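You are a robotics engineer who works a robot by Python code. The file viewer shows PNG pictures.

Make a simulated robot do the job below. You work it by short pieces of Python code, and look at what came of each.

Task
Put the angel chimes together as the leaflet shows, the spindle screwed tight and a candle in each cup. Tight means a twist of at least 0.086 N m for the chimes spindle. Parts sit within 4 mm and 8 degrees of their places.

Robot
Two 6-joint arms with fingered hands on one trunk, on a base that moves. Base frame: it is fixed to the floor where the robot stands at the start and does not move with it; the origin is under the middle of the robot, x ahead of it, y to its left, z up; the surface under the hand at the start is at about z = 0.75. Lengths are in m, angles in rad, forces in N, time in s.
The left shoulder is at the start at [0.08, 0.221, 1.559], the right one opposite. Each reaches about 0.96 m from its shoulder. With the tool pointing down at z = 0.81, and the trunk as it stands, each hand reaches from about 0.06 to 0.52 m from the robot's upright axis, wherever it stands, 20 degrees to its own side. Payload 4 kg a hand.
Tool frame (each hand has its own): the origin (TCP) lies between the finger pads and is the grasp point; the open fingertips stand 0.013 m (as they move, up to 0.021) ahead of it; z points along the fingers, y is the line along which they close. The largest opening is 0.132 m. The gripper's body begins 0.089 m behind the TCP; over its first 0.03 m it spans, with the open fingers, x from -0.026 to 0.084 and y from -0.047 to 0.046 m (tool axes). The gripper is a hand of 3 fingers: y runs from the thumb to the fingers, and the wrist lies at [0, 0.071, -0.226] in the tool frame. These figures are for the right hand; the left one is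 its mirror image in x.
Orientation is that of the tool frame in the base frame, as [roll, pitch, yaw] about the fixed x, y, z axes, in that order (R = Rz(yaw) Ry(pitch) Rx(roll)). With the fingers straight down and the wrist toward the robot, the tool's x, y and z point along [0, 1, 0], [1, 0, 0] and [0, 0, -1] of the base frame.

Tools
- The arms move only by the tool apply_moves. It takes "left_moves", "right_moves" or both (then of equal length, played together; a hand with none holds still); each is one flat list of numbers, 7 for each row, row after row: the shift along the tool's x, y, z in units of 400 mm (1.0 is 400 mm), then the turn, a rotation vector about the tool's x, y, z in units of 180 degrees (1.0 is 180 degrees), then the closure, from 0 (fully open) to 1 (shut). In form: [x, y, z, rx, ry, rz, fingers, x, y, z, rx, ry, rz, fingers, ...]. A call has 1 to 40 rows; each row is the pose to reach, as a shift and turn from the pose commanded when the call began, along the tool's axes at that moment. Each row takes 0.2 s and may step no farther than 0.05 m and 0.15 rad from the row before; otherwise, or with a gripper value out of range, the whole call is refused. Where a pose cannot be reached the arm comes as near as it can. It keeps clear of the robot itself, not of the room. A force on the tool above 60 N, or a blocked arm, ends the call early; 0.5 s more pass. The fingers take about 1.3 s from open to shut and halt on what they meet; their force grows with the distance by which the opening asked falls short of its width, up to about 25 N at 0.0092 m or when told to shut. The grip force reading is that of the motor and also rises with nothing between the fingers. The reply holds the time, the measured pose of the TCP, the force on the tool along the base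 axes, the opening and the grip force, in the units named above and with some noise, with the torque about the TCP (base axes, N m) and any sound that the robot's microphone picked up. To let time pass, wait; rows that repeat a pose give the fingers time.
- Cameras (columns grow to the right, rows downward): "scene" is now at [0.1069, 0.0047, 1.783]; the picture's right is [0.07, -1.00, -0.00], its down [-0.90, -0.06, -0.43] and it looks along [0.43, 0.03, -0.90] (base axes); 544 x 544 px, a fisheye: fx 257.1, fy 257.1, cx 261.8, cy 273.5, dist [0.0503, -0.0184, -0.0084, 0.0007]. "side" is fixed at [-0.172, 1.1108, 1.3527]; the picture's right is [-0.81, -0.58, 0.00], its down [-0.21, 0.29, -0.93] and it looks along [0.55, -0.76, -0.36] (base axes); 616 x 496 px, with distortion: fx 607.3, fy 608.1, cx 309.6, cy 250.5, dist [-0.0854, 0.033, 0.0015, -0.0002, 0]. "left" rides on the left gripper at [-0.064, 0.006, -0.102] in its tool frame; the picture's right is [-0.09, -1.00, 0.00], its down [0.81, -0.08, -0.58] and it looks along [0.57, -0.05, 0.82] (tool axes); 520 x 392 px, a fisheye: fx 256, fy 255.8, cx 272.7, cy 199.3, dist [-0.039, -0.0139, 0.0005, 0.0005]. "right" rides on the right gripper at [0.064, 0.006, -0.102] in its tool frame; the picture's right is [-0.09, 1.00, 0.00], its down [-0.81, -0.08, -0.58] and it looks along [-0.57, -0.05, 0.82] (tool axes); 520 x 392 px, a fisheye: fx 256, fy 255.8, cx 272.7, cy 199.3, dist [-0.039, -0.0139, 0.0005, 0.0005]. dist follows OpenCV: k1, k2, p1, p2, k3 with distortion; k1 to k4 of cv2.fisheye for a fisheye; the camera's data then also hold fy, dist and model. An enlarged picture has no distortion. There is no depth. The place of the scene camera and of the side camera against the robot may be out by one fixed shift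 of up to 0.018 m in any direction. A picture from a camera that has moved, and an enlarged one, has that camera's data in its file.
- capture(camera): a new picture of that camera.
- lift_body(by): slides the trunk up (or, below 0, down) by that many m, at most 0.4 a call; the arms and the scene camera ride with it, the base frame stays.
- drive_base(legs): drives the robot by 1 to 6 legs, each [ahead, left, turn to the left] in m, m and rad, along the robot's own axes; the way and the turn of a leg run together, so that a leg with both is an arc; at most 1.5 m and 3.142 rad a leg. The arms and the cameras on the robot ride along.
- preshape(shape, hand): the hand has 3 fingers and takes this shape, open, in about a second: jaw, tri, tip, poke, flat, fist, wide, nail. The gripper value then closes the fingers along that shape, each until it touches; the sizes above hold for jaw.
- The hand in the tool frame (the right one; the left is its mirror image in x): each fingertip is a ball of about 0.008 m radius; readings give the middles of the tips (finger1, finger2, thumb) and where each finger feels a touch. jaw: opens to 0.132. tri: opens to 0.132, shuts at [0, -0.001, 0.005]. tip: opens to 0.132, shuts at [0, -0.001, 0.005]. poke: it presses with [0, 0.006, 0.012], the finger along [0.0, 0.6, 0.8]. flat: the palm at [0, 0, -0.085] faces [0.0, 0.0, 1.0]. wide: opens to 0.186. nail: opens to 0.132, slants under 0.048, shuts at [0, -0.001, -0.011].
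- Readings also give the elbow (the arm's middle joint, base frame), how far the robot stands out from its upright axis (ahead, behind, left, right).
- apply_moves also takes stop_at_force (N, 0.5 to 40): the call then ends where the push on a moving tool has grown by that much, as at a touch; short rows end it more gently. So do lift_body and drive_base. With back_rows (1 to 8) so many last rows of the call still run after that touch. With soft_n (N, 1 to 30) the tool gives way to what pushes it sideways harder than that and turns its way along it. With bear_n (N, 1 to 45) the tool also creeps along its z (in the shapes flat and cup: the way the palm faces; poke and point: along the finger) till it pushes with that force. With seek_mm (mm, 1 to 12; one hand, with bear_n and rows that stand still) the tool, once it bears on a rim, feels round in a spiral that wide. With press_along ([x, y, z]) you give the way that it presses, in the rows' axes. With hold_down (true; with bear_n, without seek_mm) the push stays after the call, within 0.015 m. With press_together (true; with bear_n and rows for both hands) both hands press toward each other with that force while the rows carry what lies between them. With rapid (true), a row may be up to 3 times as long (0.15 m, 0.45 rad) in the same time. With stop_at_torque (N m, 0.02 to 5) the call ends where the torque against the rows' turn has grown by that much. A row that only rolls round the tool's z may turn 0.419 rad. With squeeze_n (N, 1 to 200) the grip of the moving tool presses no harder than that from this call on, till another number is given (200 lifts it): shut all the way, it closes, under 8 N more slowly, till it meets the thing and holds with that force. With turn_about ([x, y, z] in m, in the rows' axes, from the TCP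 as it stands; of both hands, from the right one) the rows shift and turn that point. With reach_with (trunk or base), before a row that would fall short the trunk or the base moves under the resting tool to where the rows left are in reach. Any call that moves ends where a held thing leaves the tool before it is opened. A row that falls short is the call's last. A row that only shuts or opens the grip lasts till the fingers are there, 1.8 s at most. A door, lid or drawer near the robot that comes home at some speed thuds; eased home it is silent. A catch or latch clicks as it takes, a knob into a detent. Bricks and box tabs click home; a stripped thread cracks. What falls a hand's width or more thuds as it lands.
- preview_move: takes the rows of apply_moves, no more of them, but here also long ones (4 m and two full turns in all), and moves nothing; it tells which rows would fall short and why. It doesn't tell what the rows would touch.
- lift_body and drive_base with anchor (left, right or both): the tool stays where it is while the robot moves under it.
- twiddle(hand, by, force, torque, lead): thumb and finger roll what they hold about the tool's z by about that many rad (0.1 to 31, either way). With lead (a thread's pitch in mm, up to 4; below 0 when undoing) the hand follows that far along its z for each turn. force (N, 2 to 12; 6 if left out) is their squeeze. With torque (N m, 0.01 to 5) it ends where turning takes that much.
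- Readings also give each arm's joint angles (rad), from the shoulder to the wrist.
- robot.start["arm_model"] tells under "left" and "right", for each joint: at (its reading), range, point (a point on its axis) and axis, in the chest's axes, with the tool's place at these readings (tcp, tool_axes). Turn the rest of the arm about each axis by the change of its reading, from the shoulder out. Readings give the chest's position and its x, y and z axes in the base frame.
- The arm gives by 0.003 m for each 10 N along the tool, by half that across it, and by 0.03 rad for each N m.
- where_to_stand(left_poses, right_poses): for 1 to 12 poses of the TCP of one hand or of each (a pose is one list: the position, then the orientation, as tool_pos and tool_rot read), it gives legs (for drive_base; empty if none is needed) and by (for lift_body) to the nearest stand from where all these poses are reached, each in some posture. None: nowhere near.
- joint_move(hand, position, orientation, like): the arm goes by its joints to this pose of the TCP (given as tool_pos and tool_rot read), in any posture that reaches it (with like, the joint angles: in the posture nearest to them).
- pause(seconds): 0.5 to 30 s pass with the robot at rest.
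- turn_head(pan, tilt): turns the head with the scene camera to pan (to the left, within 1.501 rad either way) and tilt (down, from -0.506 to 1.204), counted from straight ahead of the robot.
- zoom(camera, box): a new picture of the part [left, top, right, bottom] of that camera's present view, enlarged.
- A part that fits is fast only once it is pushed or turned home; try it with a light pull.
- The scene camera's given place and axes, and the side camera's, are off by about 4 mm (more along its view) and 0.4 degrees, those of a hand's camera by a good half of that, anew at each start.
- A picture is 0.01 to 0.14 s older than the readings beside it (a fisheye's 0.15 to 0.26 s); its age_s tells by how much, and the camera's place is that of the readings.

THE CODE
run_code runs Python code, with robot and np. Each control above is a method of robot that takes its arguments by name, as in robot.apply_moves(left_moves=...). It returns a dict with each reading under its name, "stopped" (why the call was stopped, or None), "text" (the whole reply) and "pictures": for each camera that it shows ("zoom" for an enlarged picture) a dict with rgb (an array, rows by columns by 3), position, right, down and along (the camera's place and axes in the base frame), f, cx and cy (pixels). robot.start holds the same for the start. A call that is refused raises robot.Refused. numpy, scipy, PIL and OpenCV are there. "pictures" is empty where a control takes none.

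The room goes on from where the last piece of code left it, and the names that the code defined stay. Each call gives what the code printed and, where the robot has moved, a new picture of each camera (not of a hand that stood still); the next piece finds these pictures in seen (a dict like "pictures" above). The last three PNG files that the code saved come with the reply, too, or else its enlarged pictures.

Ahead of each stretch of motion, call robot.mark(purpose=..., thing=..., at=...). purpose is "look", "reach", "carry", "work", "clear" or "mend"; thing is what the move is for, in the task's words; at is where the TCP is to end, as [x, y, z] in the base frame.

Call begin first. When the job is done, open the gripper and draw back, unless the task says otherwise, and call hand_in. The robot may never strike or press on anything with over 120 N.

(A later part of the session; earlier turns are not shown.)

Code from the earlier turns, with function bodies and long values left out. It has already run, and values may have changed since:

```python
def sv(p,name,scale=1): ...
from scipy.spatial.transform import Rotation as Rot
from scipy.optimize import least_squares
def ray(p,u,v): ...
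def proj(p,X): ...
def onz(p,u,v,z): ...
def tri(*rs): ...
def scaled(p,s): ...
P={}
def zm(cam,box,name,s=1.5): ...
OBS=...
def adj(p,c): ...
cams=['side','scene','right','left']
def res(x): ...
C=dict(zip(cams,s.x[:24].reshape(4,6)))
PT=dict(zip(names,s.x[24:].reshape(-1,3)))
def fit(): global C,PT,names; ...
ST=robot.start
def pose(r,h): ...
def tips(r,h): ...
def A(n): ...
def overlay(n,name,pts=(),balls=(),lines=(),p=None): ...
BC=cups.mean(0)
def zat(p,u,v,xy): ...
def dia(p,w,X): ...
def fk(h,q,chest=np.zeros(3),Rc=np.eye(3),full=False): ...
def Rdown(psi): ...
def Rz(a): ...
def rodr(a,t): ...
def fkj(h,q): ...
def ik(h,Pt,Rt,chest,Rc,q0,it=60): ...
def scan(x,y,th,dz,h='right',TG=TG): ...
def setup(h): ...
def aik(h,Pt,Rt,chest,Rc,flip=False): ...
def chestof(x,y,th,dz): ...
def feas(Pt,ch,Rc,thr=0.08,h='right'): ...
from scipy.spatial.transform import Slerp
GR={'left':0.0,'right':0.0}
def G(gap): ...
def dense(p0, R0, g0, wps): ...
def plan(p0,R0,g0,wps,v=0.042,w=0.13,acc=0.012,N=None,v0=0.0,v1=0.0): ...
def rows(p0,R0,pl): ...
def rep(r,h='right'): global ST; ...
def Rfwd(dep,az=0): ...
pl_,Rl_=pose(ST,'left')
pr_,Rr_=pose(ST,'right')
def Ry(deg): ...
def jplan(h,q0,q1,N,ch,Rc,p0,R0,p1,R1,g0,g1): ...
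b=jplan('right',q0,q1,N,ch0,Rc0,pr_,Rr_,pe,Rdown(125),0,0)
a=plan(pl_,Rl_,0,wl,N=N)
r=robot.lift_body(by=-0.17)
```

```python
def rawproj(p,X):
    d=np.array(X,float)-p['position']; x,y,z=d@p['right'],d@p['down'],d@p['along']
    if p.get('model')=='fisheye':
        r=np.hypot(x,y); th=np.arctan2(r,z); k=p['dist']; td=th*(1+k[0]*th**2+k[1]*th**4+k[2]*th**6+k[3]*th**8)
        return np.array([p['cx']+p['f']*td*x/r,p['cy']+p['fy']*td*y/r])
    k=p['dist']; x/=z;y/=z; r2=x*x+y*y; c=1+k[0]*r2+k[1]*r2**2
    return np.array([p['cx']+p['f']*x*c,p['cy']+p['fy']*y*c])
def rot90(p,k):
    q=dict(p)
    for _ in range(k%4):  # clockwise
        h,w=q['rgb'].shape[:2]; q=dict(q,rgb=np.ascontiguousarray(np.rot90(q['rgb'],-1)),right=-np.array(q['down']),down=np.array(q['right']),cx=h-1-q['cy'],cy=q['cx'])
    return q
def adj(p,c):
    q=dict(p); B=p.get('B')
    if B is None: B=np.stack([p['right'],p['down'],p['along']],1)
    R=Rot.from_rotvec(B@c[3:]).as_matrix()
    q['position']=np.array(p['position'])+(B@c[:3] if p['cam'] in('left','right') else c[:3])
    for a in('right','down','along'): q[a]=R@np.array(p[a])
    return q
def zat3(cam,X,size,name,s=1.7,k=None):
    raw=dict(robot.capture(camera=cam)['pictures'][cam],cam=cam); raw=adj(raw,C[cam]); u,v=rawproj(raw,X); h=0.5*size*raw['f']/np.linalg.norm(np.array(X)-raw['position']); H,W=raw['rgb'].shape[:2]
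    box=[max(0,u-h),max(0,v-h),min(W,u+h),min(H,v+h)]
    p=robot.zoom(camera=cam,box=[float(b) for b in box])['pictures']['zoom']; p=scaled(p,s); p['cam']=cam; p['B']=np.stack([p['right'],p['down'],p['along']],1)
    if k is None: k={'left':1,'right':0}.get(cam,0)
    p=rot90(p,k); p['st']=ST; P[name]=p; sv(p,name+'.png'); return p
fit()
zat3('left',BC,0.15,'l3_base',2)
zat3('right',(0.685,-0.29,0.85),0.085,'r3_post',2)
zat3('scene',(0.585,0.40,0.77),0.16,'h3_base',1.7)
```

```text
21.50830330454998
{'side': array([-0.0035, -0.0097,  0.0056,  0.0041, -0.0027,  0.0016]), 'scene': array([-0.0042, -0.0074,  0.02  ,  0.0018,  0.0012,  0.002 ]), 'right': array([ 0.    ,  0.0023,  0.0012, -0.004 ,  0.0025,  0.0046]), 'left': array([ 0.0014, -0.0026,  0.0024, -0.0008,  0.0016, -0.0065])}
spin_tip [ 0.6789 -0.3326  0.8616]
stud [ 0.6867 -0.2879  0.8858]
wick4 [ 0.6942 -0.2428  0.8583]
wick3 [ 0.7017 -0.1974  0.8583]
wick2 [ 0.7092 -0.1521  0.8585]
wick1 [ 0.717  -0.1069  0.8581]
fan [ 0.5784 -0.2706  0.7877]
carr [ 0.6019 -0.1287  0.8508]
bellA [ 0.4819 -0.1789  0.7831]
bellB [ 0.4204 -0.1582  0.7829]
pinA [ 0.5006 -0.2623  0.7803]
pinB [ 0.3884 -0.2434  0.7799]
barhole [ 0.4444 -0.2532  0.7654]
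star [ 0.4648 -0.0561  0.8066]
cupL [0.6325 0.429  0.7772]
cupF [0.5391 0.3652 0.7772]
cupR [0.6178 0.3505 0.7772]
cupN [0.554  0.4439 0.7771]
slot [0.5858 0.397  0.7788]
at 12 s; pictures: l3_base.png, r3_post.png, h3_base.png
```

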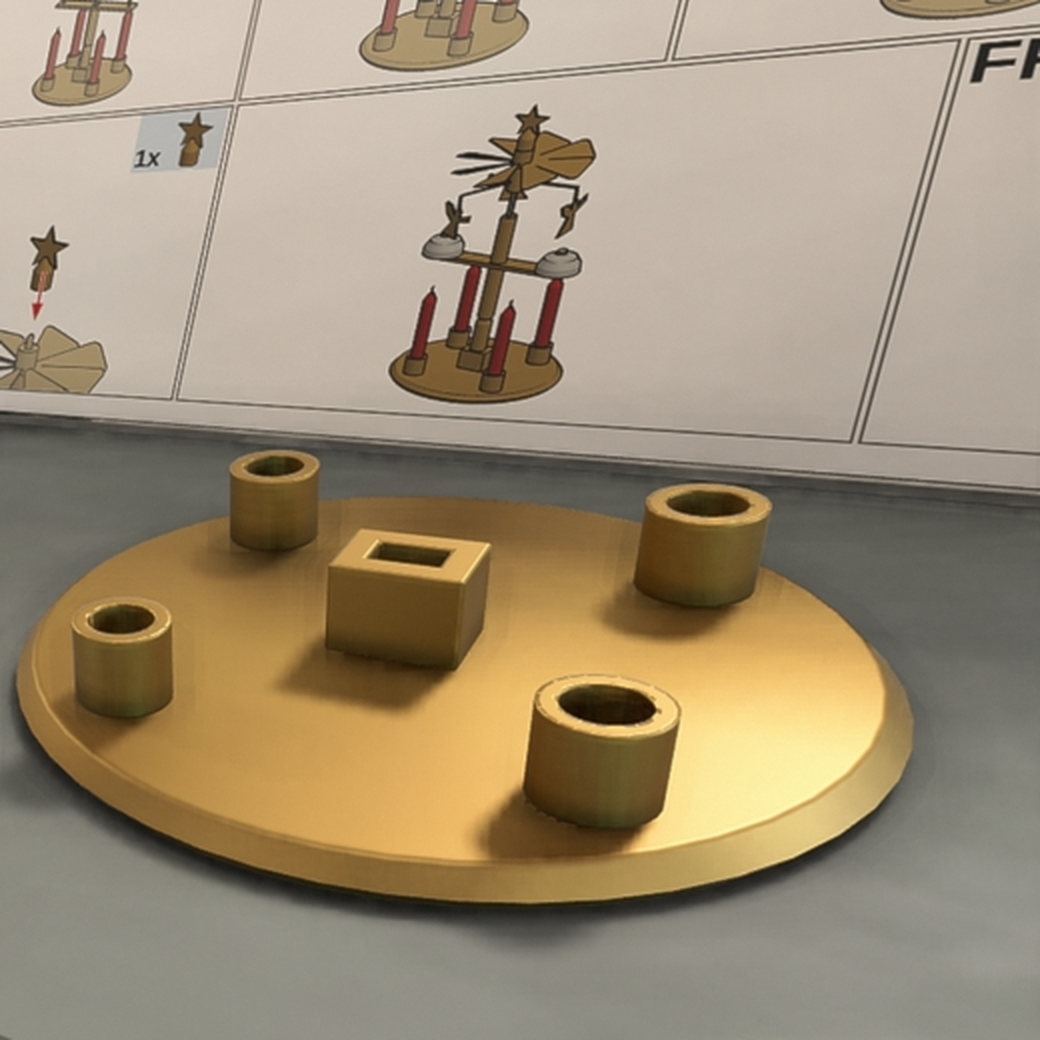

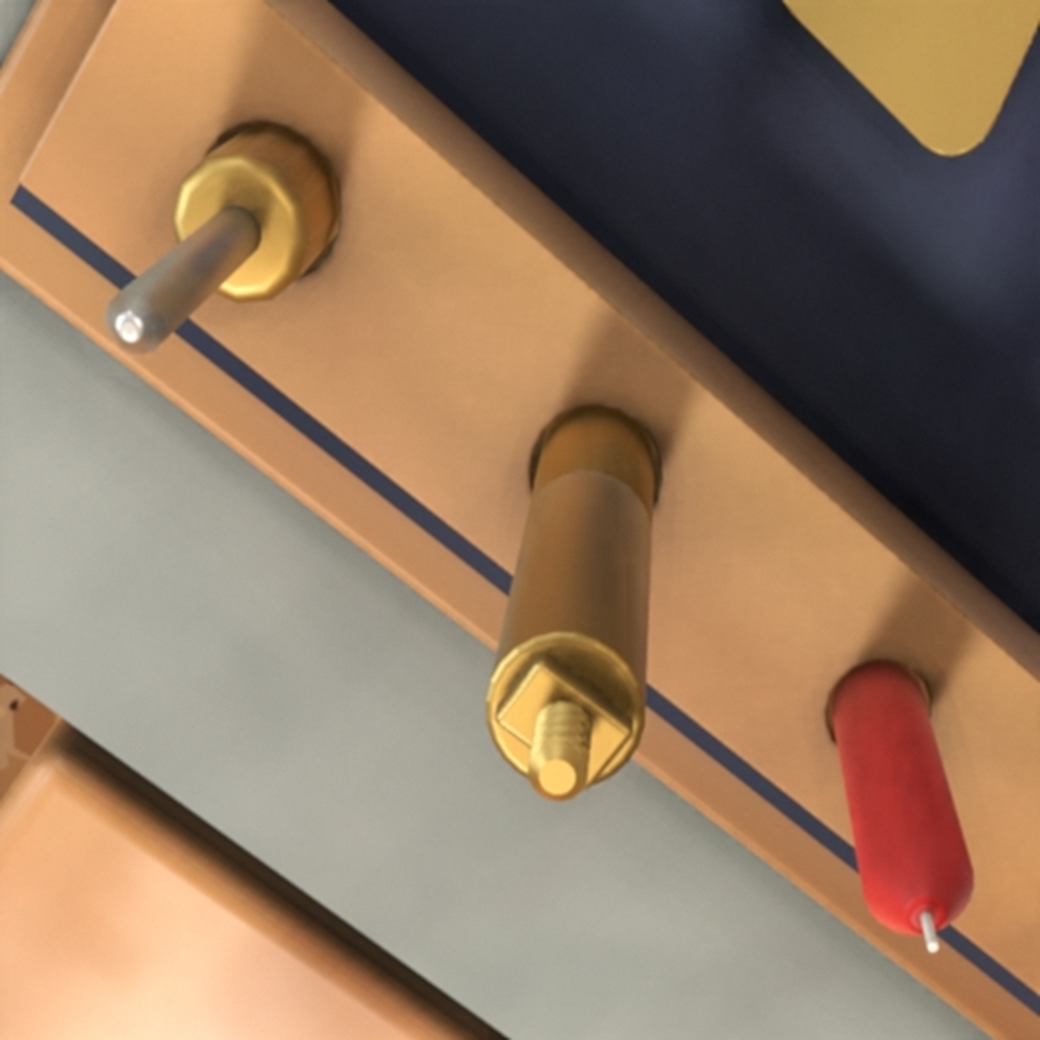

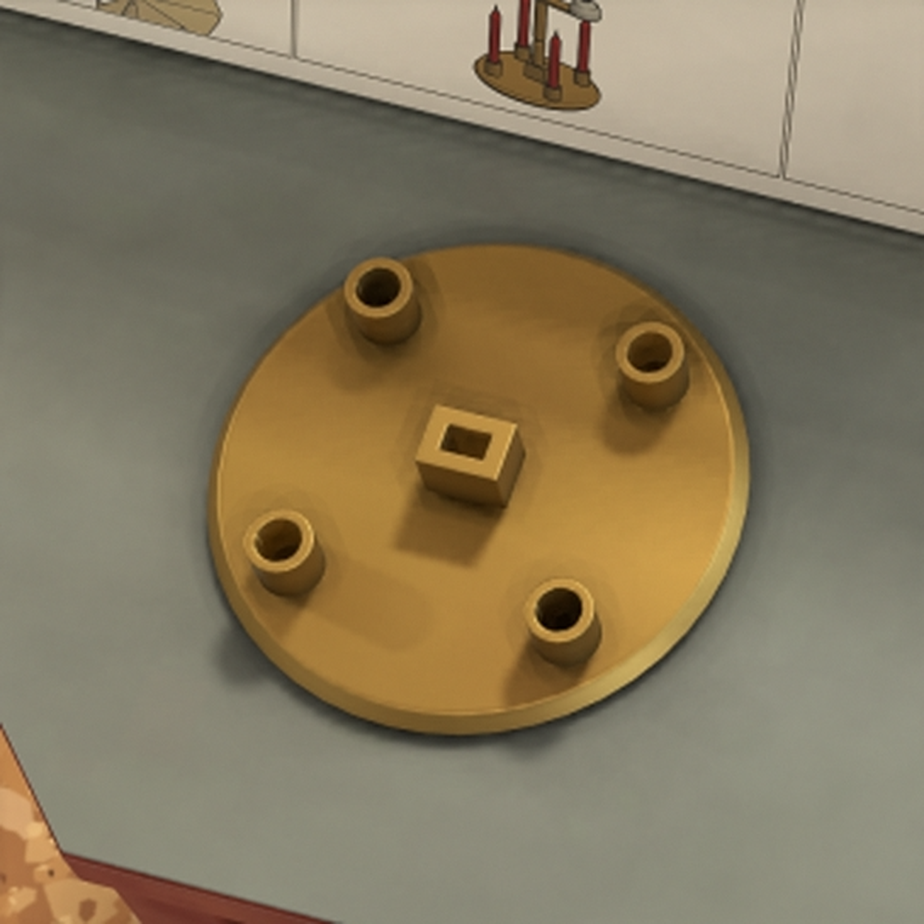

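```python
for k,a_,b_ in [('cupL',(274,465),(378,287)),('cupR',(708,502),(650,350)),('cupF',(607,703),(559,608)),('cupN',(121,618),(278,539)),('slot',(410,553),(466,441))]:
    OBS[k]+=[('l3_base',*a_),('h3_base',*b_)]
OBS['spin_tip'].append(('r3_post',129,326)); OBS['stud'].append(('r3_post',557,776)); OBS['wick4'].append(('r3_post',933,948))
fit()
zat3('side',(0.685,-0.28,0.905),0.13,'s3_r',1.5); overlay('s3_r','o1',balls=[(t,0.008) for t in tips(ST,'right')],pts=[PT['stud']])
zat3('side',pose(ST,'left')[0],0.08,'s3_l',1.5); overlay('s3_l','o2',balls=[(t,0.008) for t in tips(ST,'left')])
zat3('right',pose(ST,'right')[0],0.17,'r3_f',1.7); overlay('r3_f','o3',balls=[(t,0.008) for t in tips(ST,'right')])
import os
for n in('s3_r','s3_l','r3_f'): os.remove(n+'.png')
```

```text
48.27432798017414
{'side': array([-0.0019, -0.0088,  0.0027,  0.0058, -0.0019,  0.0046]), 'scene': array([-0.0091, -0.0183,  0.0157,  0.0087, -0.0085,  0.004 ]), 'right': array([-0.0011, -0.0004,  0.0007, -0.0108,  0.0046,  0.0088]), 'left': array([ 0.0013, -0.0039,  0.002 , -0.004 , -0.0019, -0.0049])}
spin_tip [ 0.6783 -0.3312  0.8621]
stud [ 0.6862 -0.2867  0.8859]
wick4 [ 0.6938 -0.2417  0.8588]
wick3 [ 0.7015 -0.1966  0.8585]
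wick2 [ 0.7089 -0.1515  0.8587]
wick1 [ 0.7173 -0.1067  0.8582]
fan [ 0.5786 -0.2697  0.7876]
carr [ 0.6022 -0.1281  0.8507]
bellA [ 0.4825 -0.1782  0.7826]
bellB [ 0.4211 -0.1575  0.7821]
pinA [ 0.501  -0.2613  0.78  ]
pinB [ 0.389  -0.2423  0.7791]
barhole [ 0.445  -0.2521  0.7649]
star [ 0.4658 -0.0559  0.8057]
cupL [0.6335 0.4298 0.7777]
cupF [0.5401 0.3657 0.7772]
cupR [0.6188 0.351  0.7775]
cupN [0.555  0.4445 0.7773]
slot [0.5868 0.3976 0.7792]
at 12 s; pictures: o1.png, o2.png, o3.png
```

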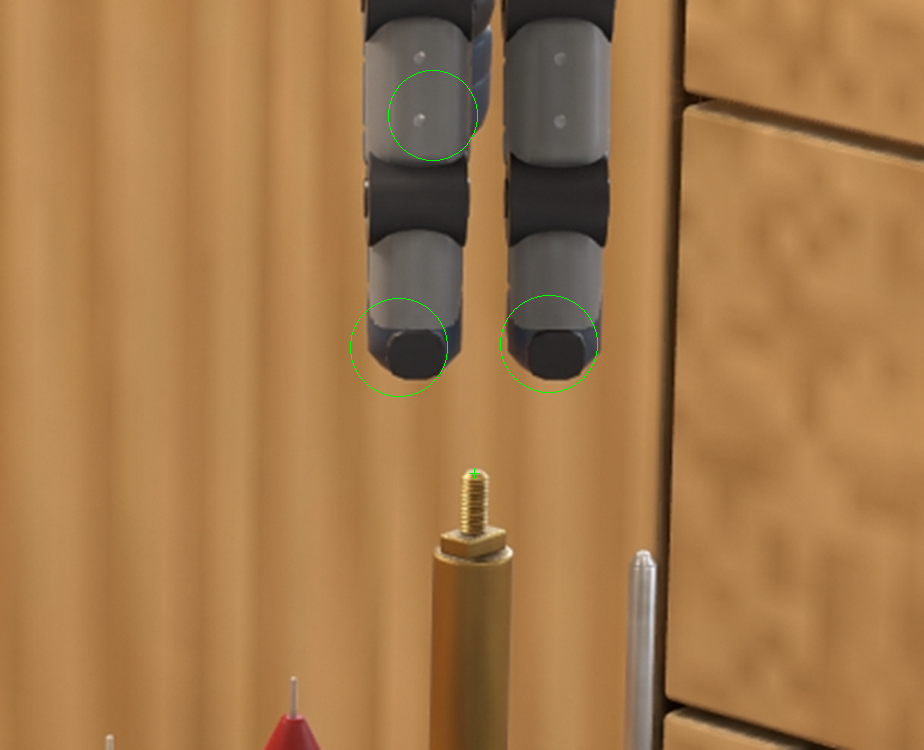

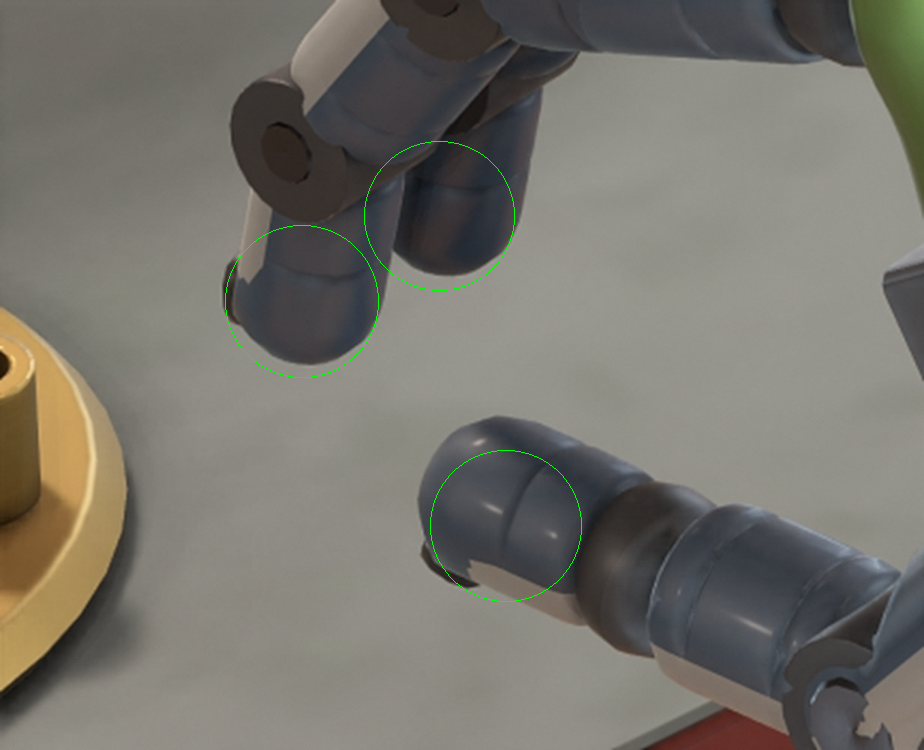

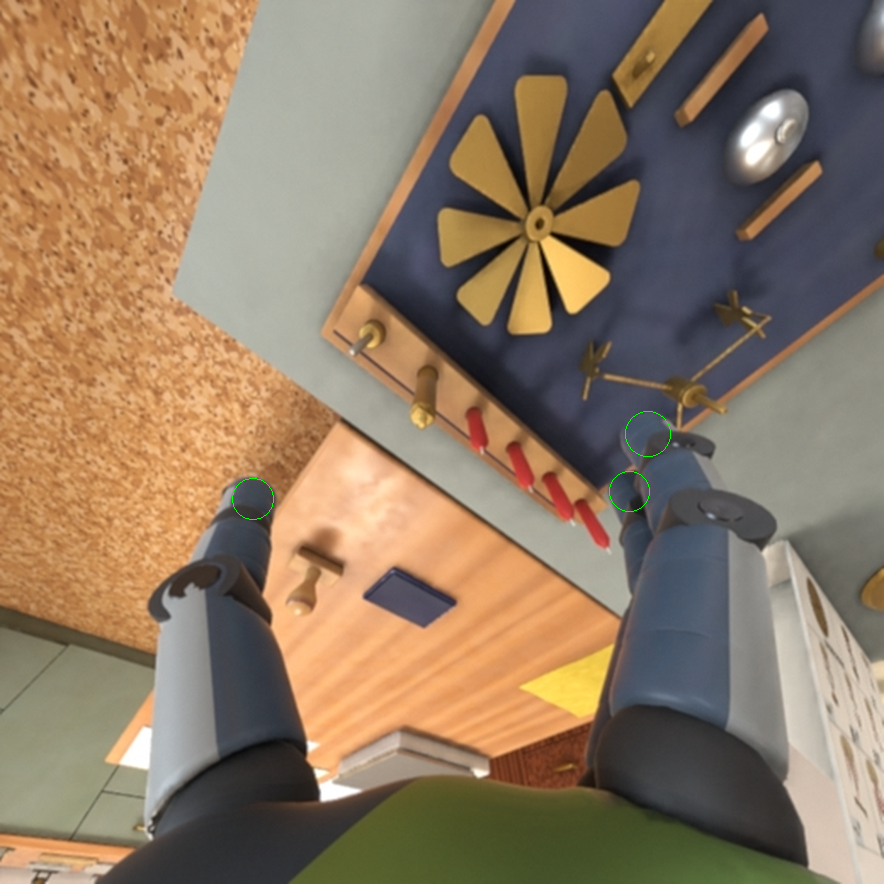

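```python
def epoch(n):
    p=P[n]; return 'side' if p['cam']=='side' else p['cam']+str(np.round(p['position'],2))
FIX=[]
for n,h,uv in [('s_rt','right',[(150,443),(208,425),(727,521)]),('s_lt','left',[None,None,(622,566)])]:
    for t,x in zip(tips(robot.start,h),uv):
        if x: FIX.append((n,t,x,1.0))
for n,h,uv in [('s3_r','right',[(555,335),(416,335),None]),('s3_l','left',[(455,212),(308,296),(492,490)])]:
    for t,x in zip(tips(ST,h),uv):
        if x: FIX.append((n,t,x,1.0))
def fit(verbose=True):
    global C,PT,E
    names=list(OBS); eps=sorted({epoch(n) for k in OBS for n,u,v in OBS[k]}-{'side'}); ne=len(eps)
    X0=np.array([tri(*[ray(A(n),u,v) for n,u,v in OBS[k]])[0] for k in names])
    def res(x):
        Cc=dict(zip(cams,x[:24].reshape(4,6))); Ee=dict(zip(eps,x[24:24+6*ne].reshape(-1,6))); X=x[24+6*ne:].reshape(-1,3); r=[]; cache={}
        def cam(n):
            if n not in cache: cache[n]=adj(P[n],Cc[P[n]['cam']]+Ee.get(epoch(n),0))
            return cache[n]
        for k,Xk in zip(names,X):
            for n,u,v in OBS[k]: r+=list((proj(cam(n),Xk)-[u,v])/1.3)
        for n,t,uv,w in FIX:
            p=cam(n); r+=list((proj(p,t)-uv)/p['f']*np.linalg.norm(t-p['position'])/0.0012*w)
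        for c in cams:
            sp,sr=(0.011,0.005) if c in('side','scene') else (0.0018,0.003)
            r+=list(Cc[c][:3]/sp)+list(Cc[c][3:]/sr)
        r+=list((Cc['side'][:3]-Cc['scene'][:3])/0.005)
        for e in eps: r+=list(Ee[e][:3]/0.0008)+list(Ee[e][3:]/0.0015)
        return np.array(r)
    s=least_squares(res,np.r_[np.concatenate([C[c] for c in cams]),np.zeros(6*ne),X0.ravel()],x_scale=0.001)
    C=dict(zip(cams,s.x[:24].reshape(4,6))); E=dict(zip(eps,s.x[24:24+6*ne].reshape(-1,6))); PT=dict(zip(names,s.x[24+6*ne:].reshape(-1,3)))
    print(s.cost)
    if verbose:
        for d in(C,E,PT):
            for k in d: print(k,d[k])
fit()
r_=A('r3_post')
c=np.array([onz(r_,u,v,PT['stud'][2]-0.0115) for u,v in[(498,719),(542,659),(632,728),(590,786)]]); e=np.roll(c,-1,0)-c
print('key',c.mean(0),np.linalg.norm(e,axis=1),np.degrees(np.arctan2(e[:,1],e[:,0])))
print('stud by right cam',onz(r_,557,776,PT['stud'][2]),'foot',onz(r_,596,470,0.7915))
print('base yaw',np.degrees(np.arctan2(*(PT['cupL']+PT['cupN']-PT['cupR']-PT['cupF'])[1::-1])))
```

```text
37.1202316474262
side [-0.0059 -0.005   0.01    0.0014 -0.0032  0.0005]
scene [-0.0074 -0.0052  0.0192  0.0037  0.001   0.0018]
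right [ 0.0001  0.0012  0.001  -0.0044  0.0023  0.0035]
left [ 0.0012 -0.0002  0.0033 -0.0018  0.0007 -0.0026]
left[0.31 0.38 0.92] [ 0.0001  0.0002  0.0001 -0.0003  0.0002  0.0002]
left[0.31 0.38 1.09] [-0.0002  0.0003  0.0004 -0.0005 -0.0002 -0.    ]
left[0.68 0.16 1.12] [ 0.0003 -0.0005  0.0001  0.0003  0.0002 -0.0008]
right[ 0.63 -0.31  1.04] [-0.0008 -0.0002  0.0003  0.0002 -0.0004 -0.0002]
right[ 0.63 -0.31  1.21] [ 0.0005  0.0014  0.0001 -0.0014  0.0009  0.0013]
right[ 0.64 -0.18  1.09] [ 0.0003 -0.0009 -0.0003  0.0001  0.     -0.0002]
scene[0.11 0.   1.78] [ 0.     -0.0001  0.0003  0.0003  0.0004 -0.0006]
scene[0.2  0.22 1.62] [-0.0001 -0.0002 -0.0001 -0.0004  0.0006  0.0003]
scene[0.2  0.22 1.78] [-0.      0.0002  0.0002  0.0004 -0.0009  0.0005]
spin_tip [ 0.6796 -0.3316  0.8598]
stud [ 0.6873 -0.2864  0.8843]
wick4 [ 0.6949 -0.2412  0.8568]
wick3 [ 0.7023 -0.1956  0.8568]
wick2 [ 0.7097 -0.1502  0.8571]
wick1 [ 0.7177 -0.1048  0.8567]
fan [ 0.5786 -0.2691  0.786 ]
carr [ 0.6021 -0.1268  0.8496]
bellA [ 0.4817 -0.1773  0.7817]
bellB [ 0.42   -0.1566  0.7816]
pinA [ 0.5005 -0.2609  0.7788]
pinB [ 0.388  -0.242   0.7786]
barhole [ 0.4442 -0.2518  0.7639]
star [ 0.4645 -0.0542  0.8055]
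cupL [0.6321 0.4331 0.7766]
cupF [0.5383 0.3691 0.7768]
cupR [0.6174 0.3543 0.7766]
cupN [0.5533 0.4479 0.7767]
slot [0.5852 0.401  0.7784]
key [ 0.6868 -0.2855  0.8728] [0.0065 0.0096 0.0064 0.0098] [172.1906  81.1366  -5.9613 -98.1822]
stud by right cam [ 0.687  -0.2856  0.8843] foot [ 0.6859 -0.286   0.7915]
base yaw 79.33139507134182
at 12 s; pictures: none, as the robot has not moved
```

```python
def go(wps,h='right',v=0.042,w=0.13,acc=0.012,N=None,hold=0,v0=0.,v1=0.,check=False,quiet=False,**kw):
    p0,R0=pose(ST,h); pl=plan(p0,R0,GR[h],wps,v=v,w=w,acc=acc,N=N,v0=v0,v1=v1); pl+= [pl[-1]]*hold
    if check:
        ch=np.array(ST['chest position']); Rc=np.array(ST['chest axes']).T
        print(len(pl),'rows; margins',[round(float(aik(h,p,R,ch,Rc)[1]),2) for p,R,g in pl]); print(robot.preview_move(**{h+'_moves':rows(p0,R0,pl)})['text'].split('\n')[0]); return pl
    r=robot.apply_moves(**{h+'_moves':rows(p0,R0,pl)},**kw); GR[h]=pl[-1][2]; rep(r,h); return r
def rel(steps,h='right',**kw):
    # steps: list of (dx,dy,dz,dpsi_deg,grip) in base axes, from the pose now commanded
    p0,R0=pose(ST,h); pl=[(p0+np.array(s[:3]),Rz(np.radians(s[3]))@R0,s[4]) for s in steps]
    r=robot.apply_moves(**{h+'_moves':rows(p0,R0,pl)},**kw); GR[h]=pl[-1][2]; rep(r,h); return r
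POST=np.array([0.6868,-0.2860])
robot.mark(purpose='reach',thing='post',at=[*POST,0.860])
r=go([(np.r_[POST,0.895],Rdown(127),G(0.045),0.02),(np.r_[POST,0.860],Rdown(127),G(0.034))],v=0.025)
print(r['right_fingertips'])
zat3('right',(0.687,-0.286,0.855),0.075,'r4',1.7); overlay('r4','r4',balls=[(t,0.008) for t in tips(ST,'right')],pts=[PT['stud']])
zat3('side',(0.687,-0.286,0.865),0.12,'s4',1.5); overlay('s4','s4',balls=[(t,0.008) for t in tips(ST,'right')],pts=[PT['stud']])
```

```text
t=14.3 stop=None right p=[ 0.688  -0.2865  0.8577] psi=126.8 z=[ 0.      0.0033 -1.    ] F=[-0.2, 0.3, -0.7] M=[0.01, -0.02, 0.0] gap=0.0315 gf=0.1 q=[0.452, 0.374, 0.0, 1.391, -0.332, -1.147, -2.618]
   | right joints allow a turn about the tool's z of: [1.92, -0.175]
[[0.0118, 0.0201, 0.0045], [-0.0122, 0.0212, 0.004], [0.0002, -0.0194, 0.002]]
at 14 s; pictures: scene, right, side, r4.png, s4.png
```

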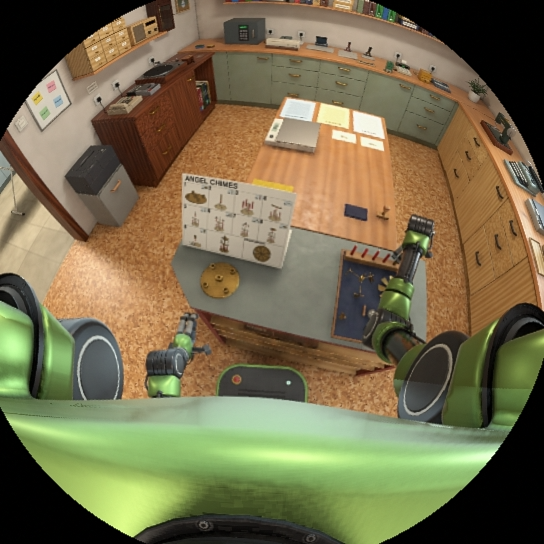

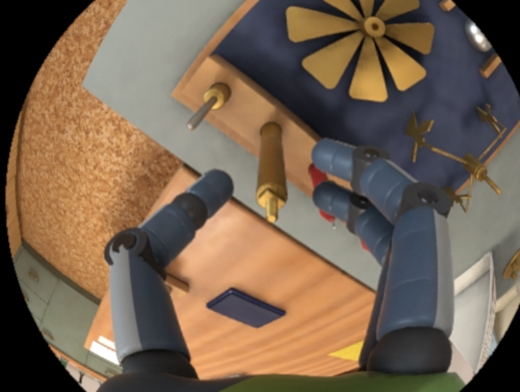

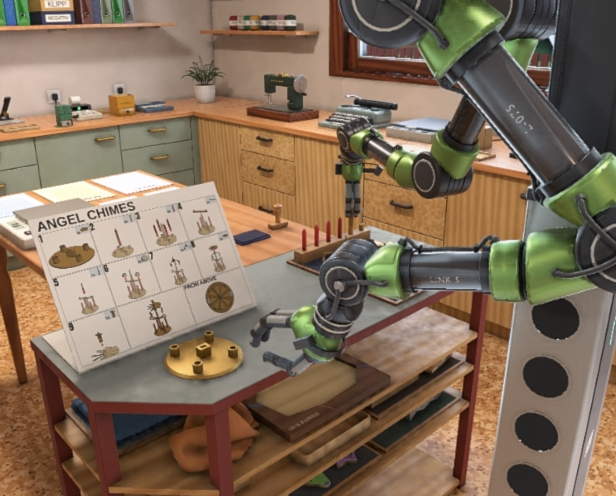

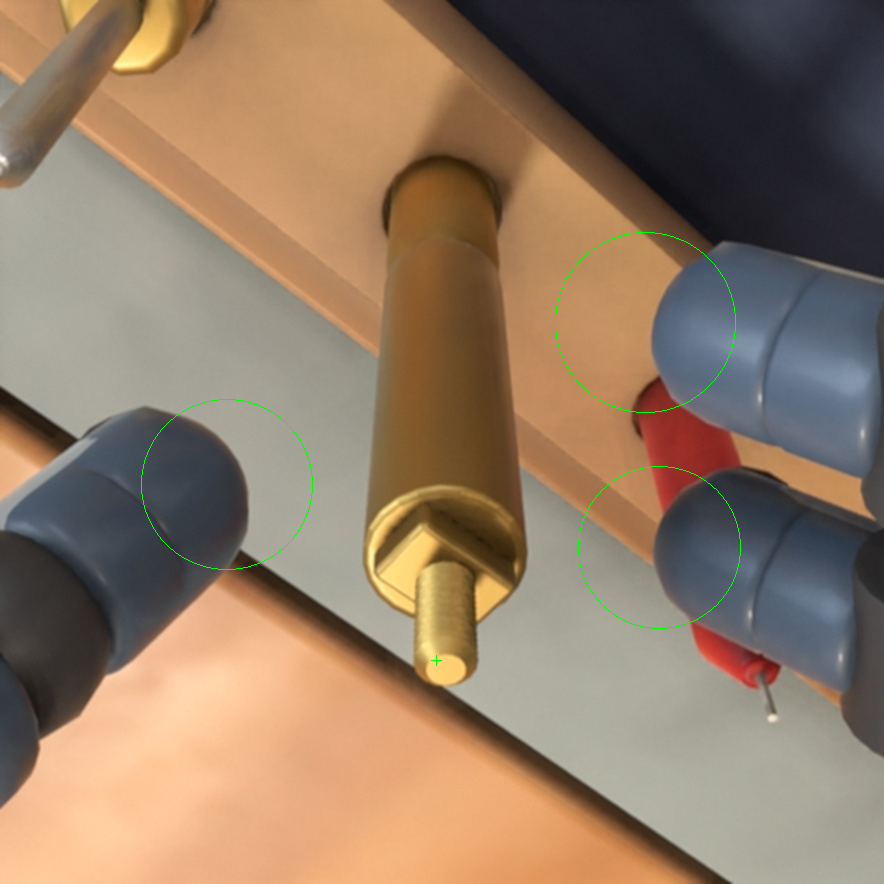

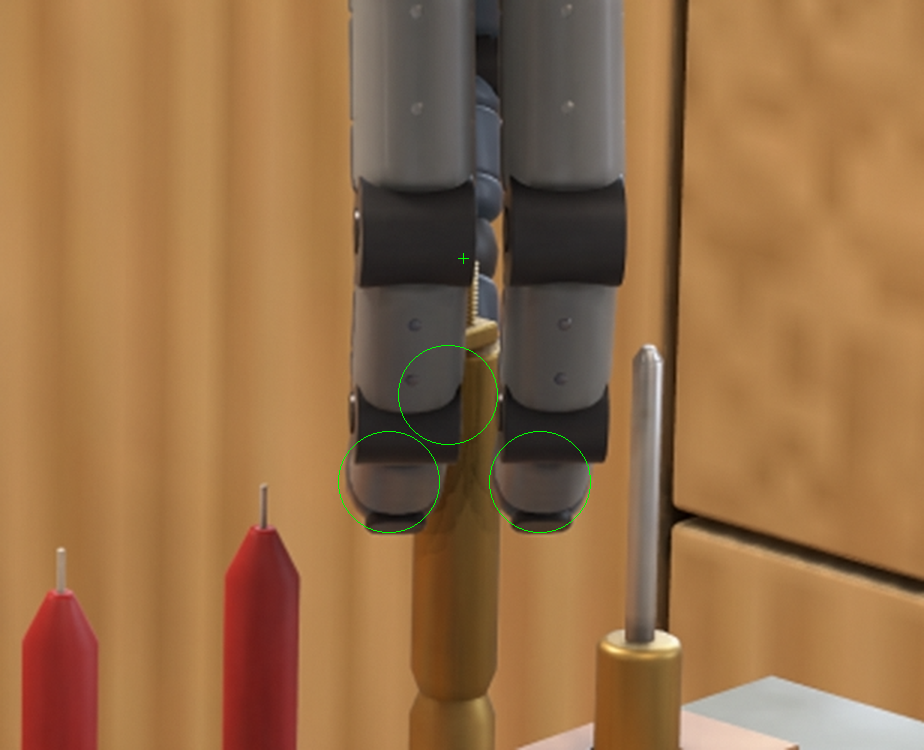

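```python
r=robot.capture(camera='right'); print(r['text']); print(r['pictures']['right']['age_s'])
r=robot.pause(seconds=0.5); rep(r); print(r['right_fingertips'])
zat3('right',(0.687,-0.286,0.855),0.075,'r4',1.7); overlay('r4','r4',balls=[(t,0.008) for t in tips(ST,'right')],pts=[PT['stud']])
```

```text
taken
0.23
t=14.8 stop=None right p=[ 0.688  -0.2865  0.8578] psi=126.8 z=[ 0.0012  0.0017 -1.    ] F=[0.1, -0.7, 0.0] M=[0.0, 0.04, -0.01] gap=0.0347 gf=0.0 q=[0.452, 0.374, 0.0, 1.391, -0.332, -1.147, -2.618]
   | left_mean force: [0.19, 0.0, -0.02] | right_mean force: [-0.37, 0.07, 0.49]
[[0.012, 0.0238, 0.0053], [-0.0116, 0.0234, 0.0047], [0.0003, -0.0259, 0.0033]]
at 15 s; pictures: scene, right, side, r4.png
```

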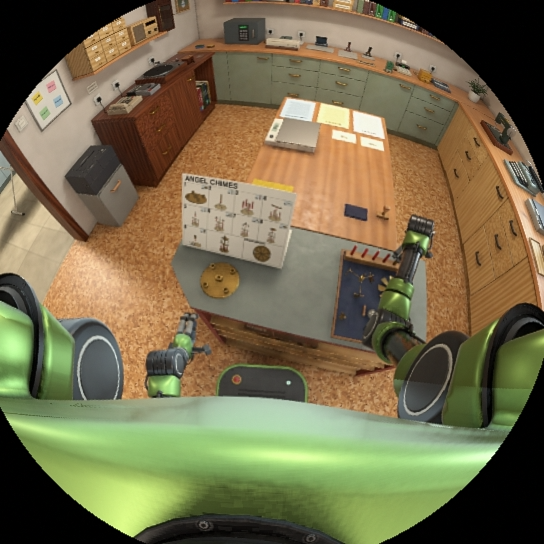

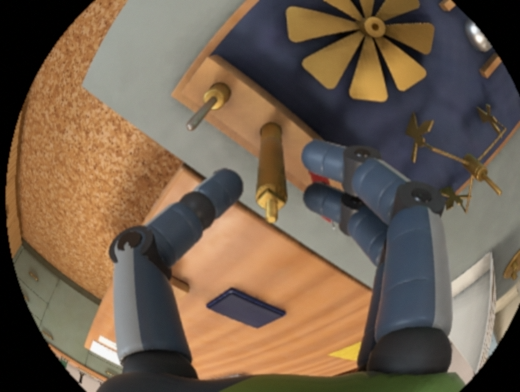

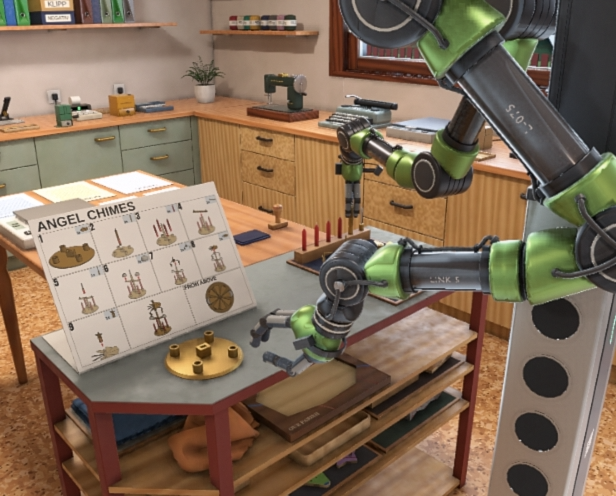

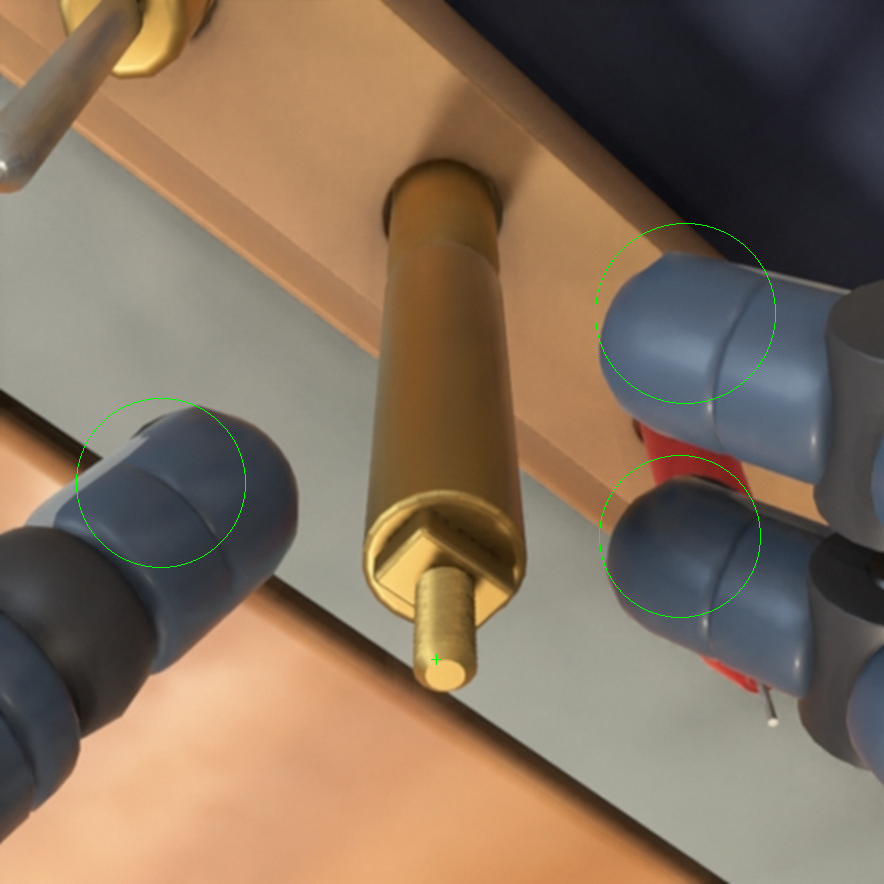

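```python
def intool(X,h='right',st=None):
    p,R=pose(st or ST,h); return R.T@(np.array(X)-p)
r_=A('r4'); Xs=onz(r_,445,673,0.8843); Xb=onz(r_,444,560,0.870); print(Xs,Xb,intool(Xs),intool(Xb))
print(tri(ray(r_,445,673),ray(A('r3_post'),557,776),ray(A('s3_r'),475,471)))
p,R=pose(ST,'right'); d=intool(Xb); sh=R@np.array([d[0],d[1]-0.002,0]); print(sh)
r=rel([(sh[0],sh[1],0,0,G(0.03)),(sh[0],sh[1],0,0,1.0)],squeeze_n=15); print(r['right_fingertips'])
r=robot.pause(seconds=0.5); rep(r); print(r['right_fingertips'])
zat3('right',(0.687,-0.286,0.855),0.075,'r5',1.7); overlay('r5','r5',balls=[(t,0.008) for t in tips(ST,'right')],pts=[PT['stud']])
```

```text
[ 0.6881 -0.2852  0.8843] [ 0.6877 -0.2855  0.87  ] [-0.0009  0.001  -0.0265] [-0.0004  0.001  -0.0122]
(array([ 0.687 , -0.2857,  0.885 ]), [np.float64(0.5), np.float64(0.2), np.float64(0.3)])
[ 0.001  -0.0006  0.    ]
t=16.8 stop=None right p=[ 0.6884 -0.2872  0.8577] psi=126.8 z=[ 0.      0.0033 -1.    ] F=[0.3, 1.2, -0.1] M=[0.04, 0.0, 0.0] gap=0.0032 gf=10.3 q=[0.452, 0.377, 0.0, 1.386, -0.332, -1.145, -2.618]
   | right_touch: [[0.0074, 0.0077, 0.0049], [-0.0053, 0.0051, 0.0045], [0.0019, -0.0036, 0.0047]] | right joints allow a turn about the tool's z of: [1.92, -0.175]
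[[0.0121, 0.01, 0.0049], [-0.0118, 0.0055, 0.0039], [-0.0002, -0.0108, 0.0044]]
t=17.3 stop=None right p=[ 0.6883 -0.2872  0.8576] psi=126.8 z=[-0.0016  0.0021 -1.    ] F=[-0.4, 0.7, -0.8] M=[-0.01, 0.01, 0.02] gap=0.0032 gf=10.4 q=[0.452, 0.377, 0.0, 1.386, -0.332, -1.145, -2.618]
   | left_mean force: [0.03, -0.1, -0.22] | right_mean force: [0.08, -0.15, -0.22] | right_touch: [[0.0073, 0.007, 0.0052], [-0.006, 0.0035, 0.0048], [0.0006, -0.0037, 0.0041]]
[[0.0121, 0.01, 0.0049], [-0.012, 0.0048, 0.004], [0.0004, -0.0096, 0.0033]]
at 17 s; pictures: scene, right, side, r5.png
```

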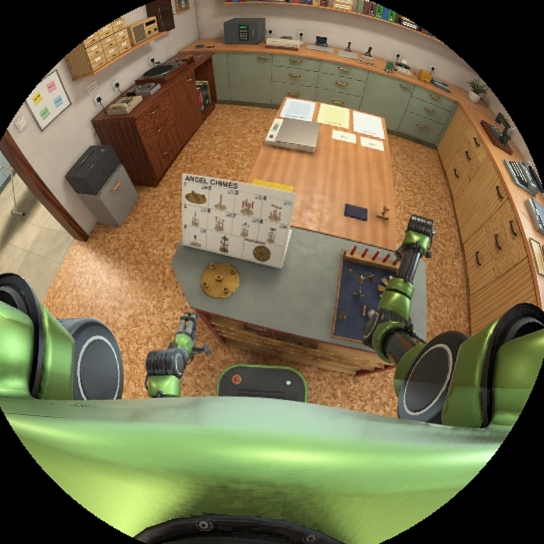

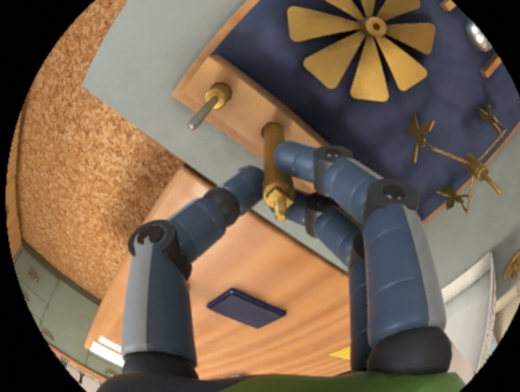

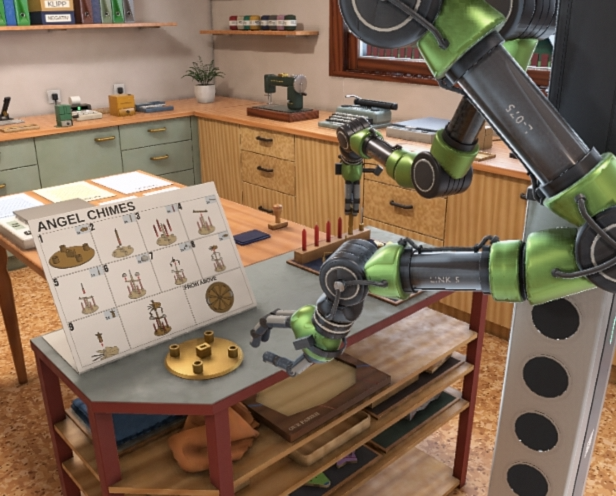

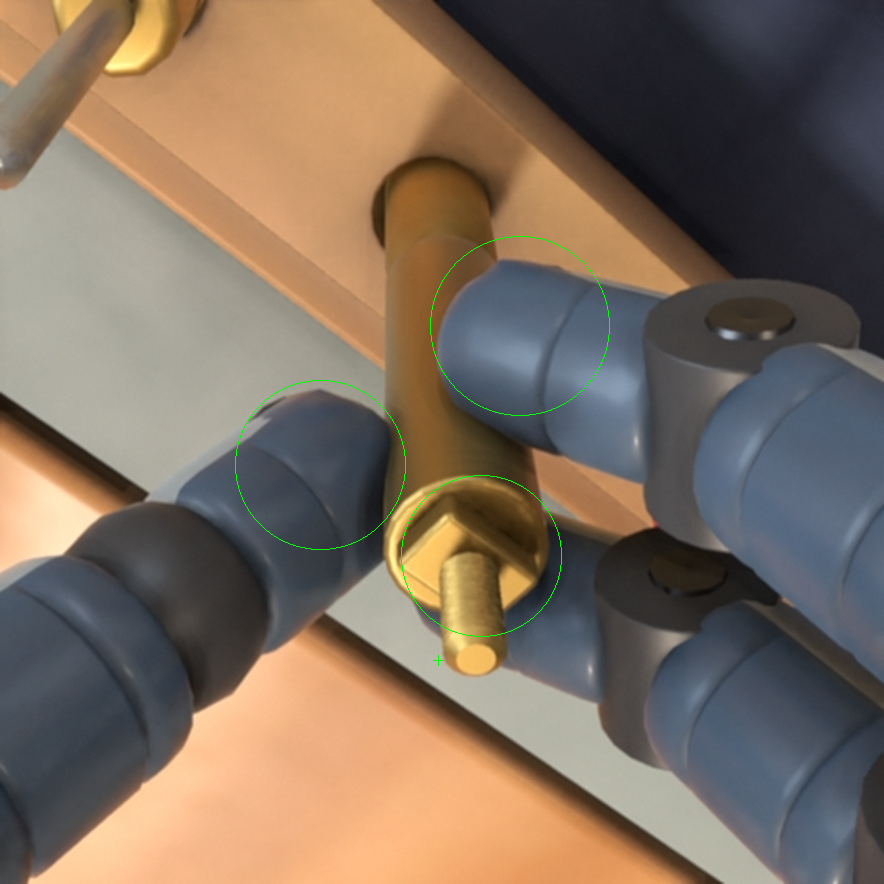

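```python
p,R=pose(ST,'right'); SL=PT['slot']
hov=np.r_[SL[:2]-(Rdown(125)@[0.001,0.003,0])[:2],0.886]
W=[(p+[0,0,0.04],R,1.0,0),(p+[0,0,0.125],R,1.0,0.04),(np.array([0.61,-0.10,0.975]),Rdown(126),1.0,0.08),(np.array([0.565,0.16,0.92]),Rdown(125),1.0,0.08),(hov+[0,0,0.03],Rdown(125),1.0,0.025),(hov,Rdown(125),1.0)]
pl=go(W,check=True)
```

```text
24 rows; margins [0.38, 0.37, 0.34, 0.31, 0.31, 0.34, 0.39, 0.38, 0.34, 0.31, 0.27, 0.24, 0.21, 0.17, 0.14, 0.1, 0.08, 0.06, 0.06, 0.06, 0.08, 0.12, 0.16, 0.17]
every row is in reach
at 17 s; pictures: scene, side
```

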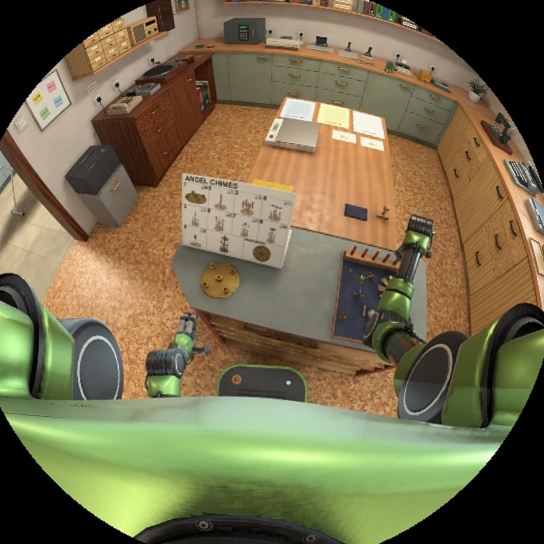

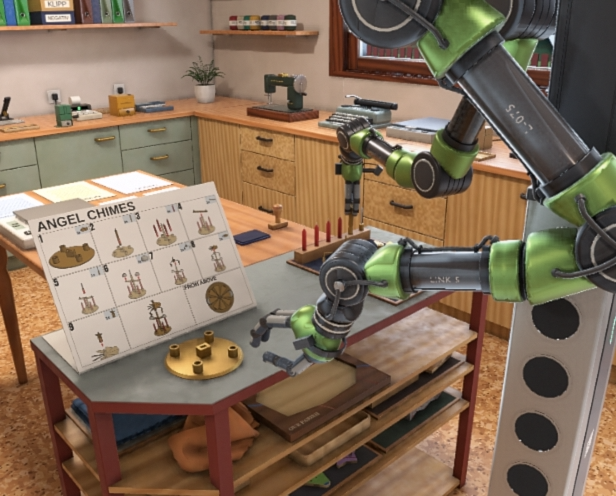

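```python
def plan(p0,R0,g0,wps,v=0.042,w=0.13,acc=0.012,N=None,v0=0.0,v1=0.0):
    D,RR,GG=dense(p0,R0,g0,wps)
    ds=np.maximum.reduce([np.linalg.norm(np.diff(D,axis=0),axis=1),(RR[:-1].inv()*RR[1:]).magnitude()*v/w,np.abs(np.diff(GG))*v/0.16,np.full(len(D)-1,1e-7)])
    s=np.r_[0,np.cumsum(ds)]; sm=(s[1:]+s[:-1])/2
    vel=np.minimum(v,np.minimum(np.sqrt(2*acc*sm),np.sqrt(2*acc*(s[-1]-sm))))
    if v0: vel=np.minimum(vel,np.sqrt(v0[1]**2+2*acc*np.maximum(0,sm-v0[0])))
    if v1: vel=np.minimum(vel,np.sqrt(v1[1]**2+2*acc*np.maximum(0,s[-1]-sm-v1[0])))
    t=np.r_[0,np.cumsum(ds/vel)]
    n=N or max(1,int(np.ceil(t[-1]))); k=np.interp(np.arange(1,n+1)*t[-1]/n,t,np.arange(len(D))); I=np.arange(len(D))
    Pn=np.stack([np.interp(k,I,D[:,j]) for j in range(3)],1); Rn=Slerp(I,RR)(np.clip(k,0,len(D)-1)).as_matrix()
    return list(zip(Pn,Rn,np.interp(k,I,GG)))
robot.mark(purpose='carry',thing='post',at=[float(hov[0]),float(hov[1]),0.857])
r=go(W,v0=(0.035,0.01),v1=(0.015,0.01),hold=2); print(r['right_fingertips'])
X=np.r_[SL[:2],0.82]
zat3('side',X,0.16,'s6',1.7); zat3('left',X,0.14,'l6',2); zat3('right',np.r_[SL[:2],0.83],0.08,'r6',1.7)
```

```text
t=24.1 stop=None right p=[0.5864 0.4006 0.8853] psi=125.3 z=[ 0.0016 -0.0057 -1.    ] F=[-0.1, -0.5, -1.3] M=[-0.01, 0.02, -0.02] gap=0.0014 gf=15.2 q=[-0.899, 0.611, 0.0, 1.086, -0.702, -1.855, -1.433]
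   | left_mean force: [0.12, -0.06, -0.01] | right_mean force: [-0.07, 0.34, -0.94] | right_touch: [[0.0074, 0.0094, 0.0049], [-0.0063, 0.0037, 0.0007], [0.0, -0.0007, 0.0029]] | right joints allow a turn about the tool's z of: [0.175, -1.571]
[[0.0122, 0.0108, 0.0061], [-0.0111, 0.0004, 0.0018], [-0.0003, -0.0061, 0.0011]]
at 24 s; pictures: scene, right, side, s6.png, l6.png, r6.png
```

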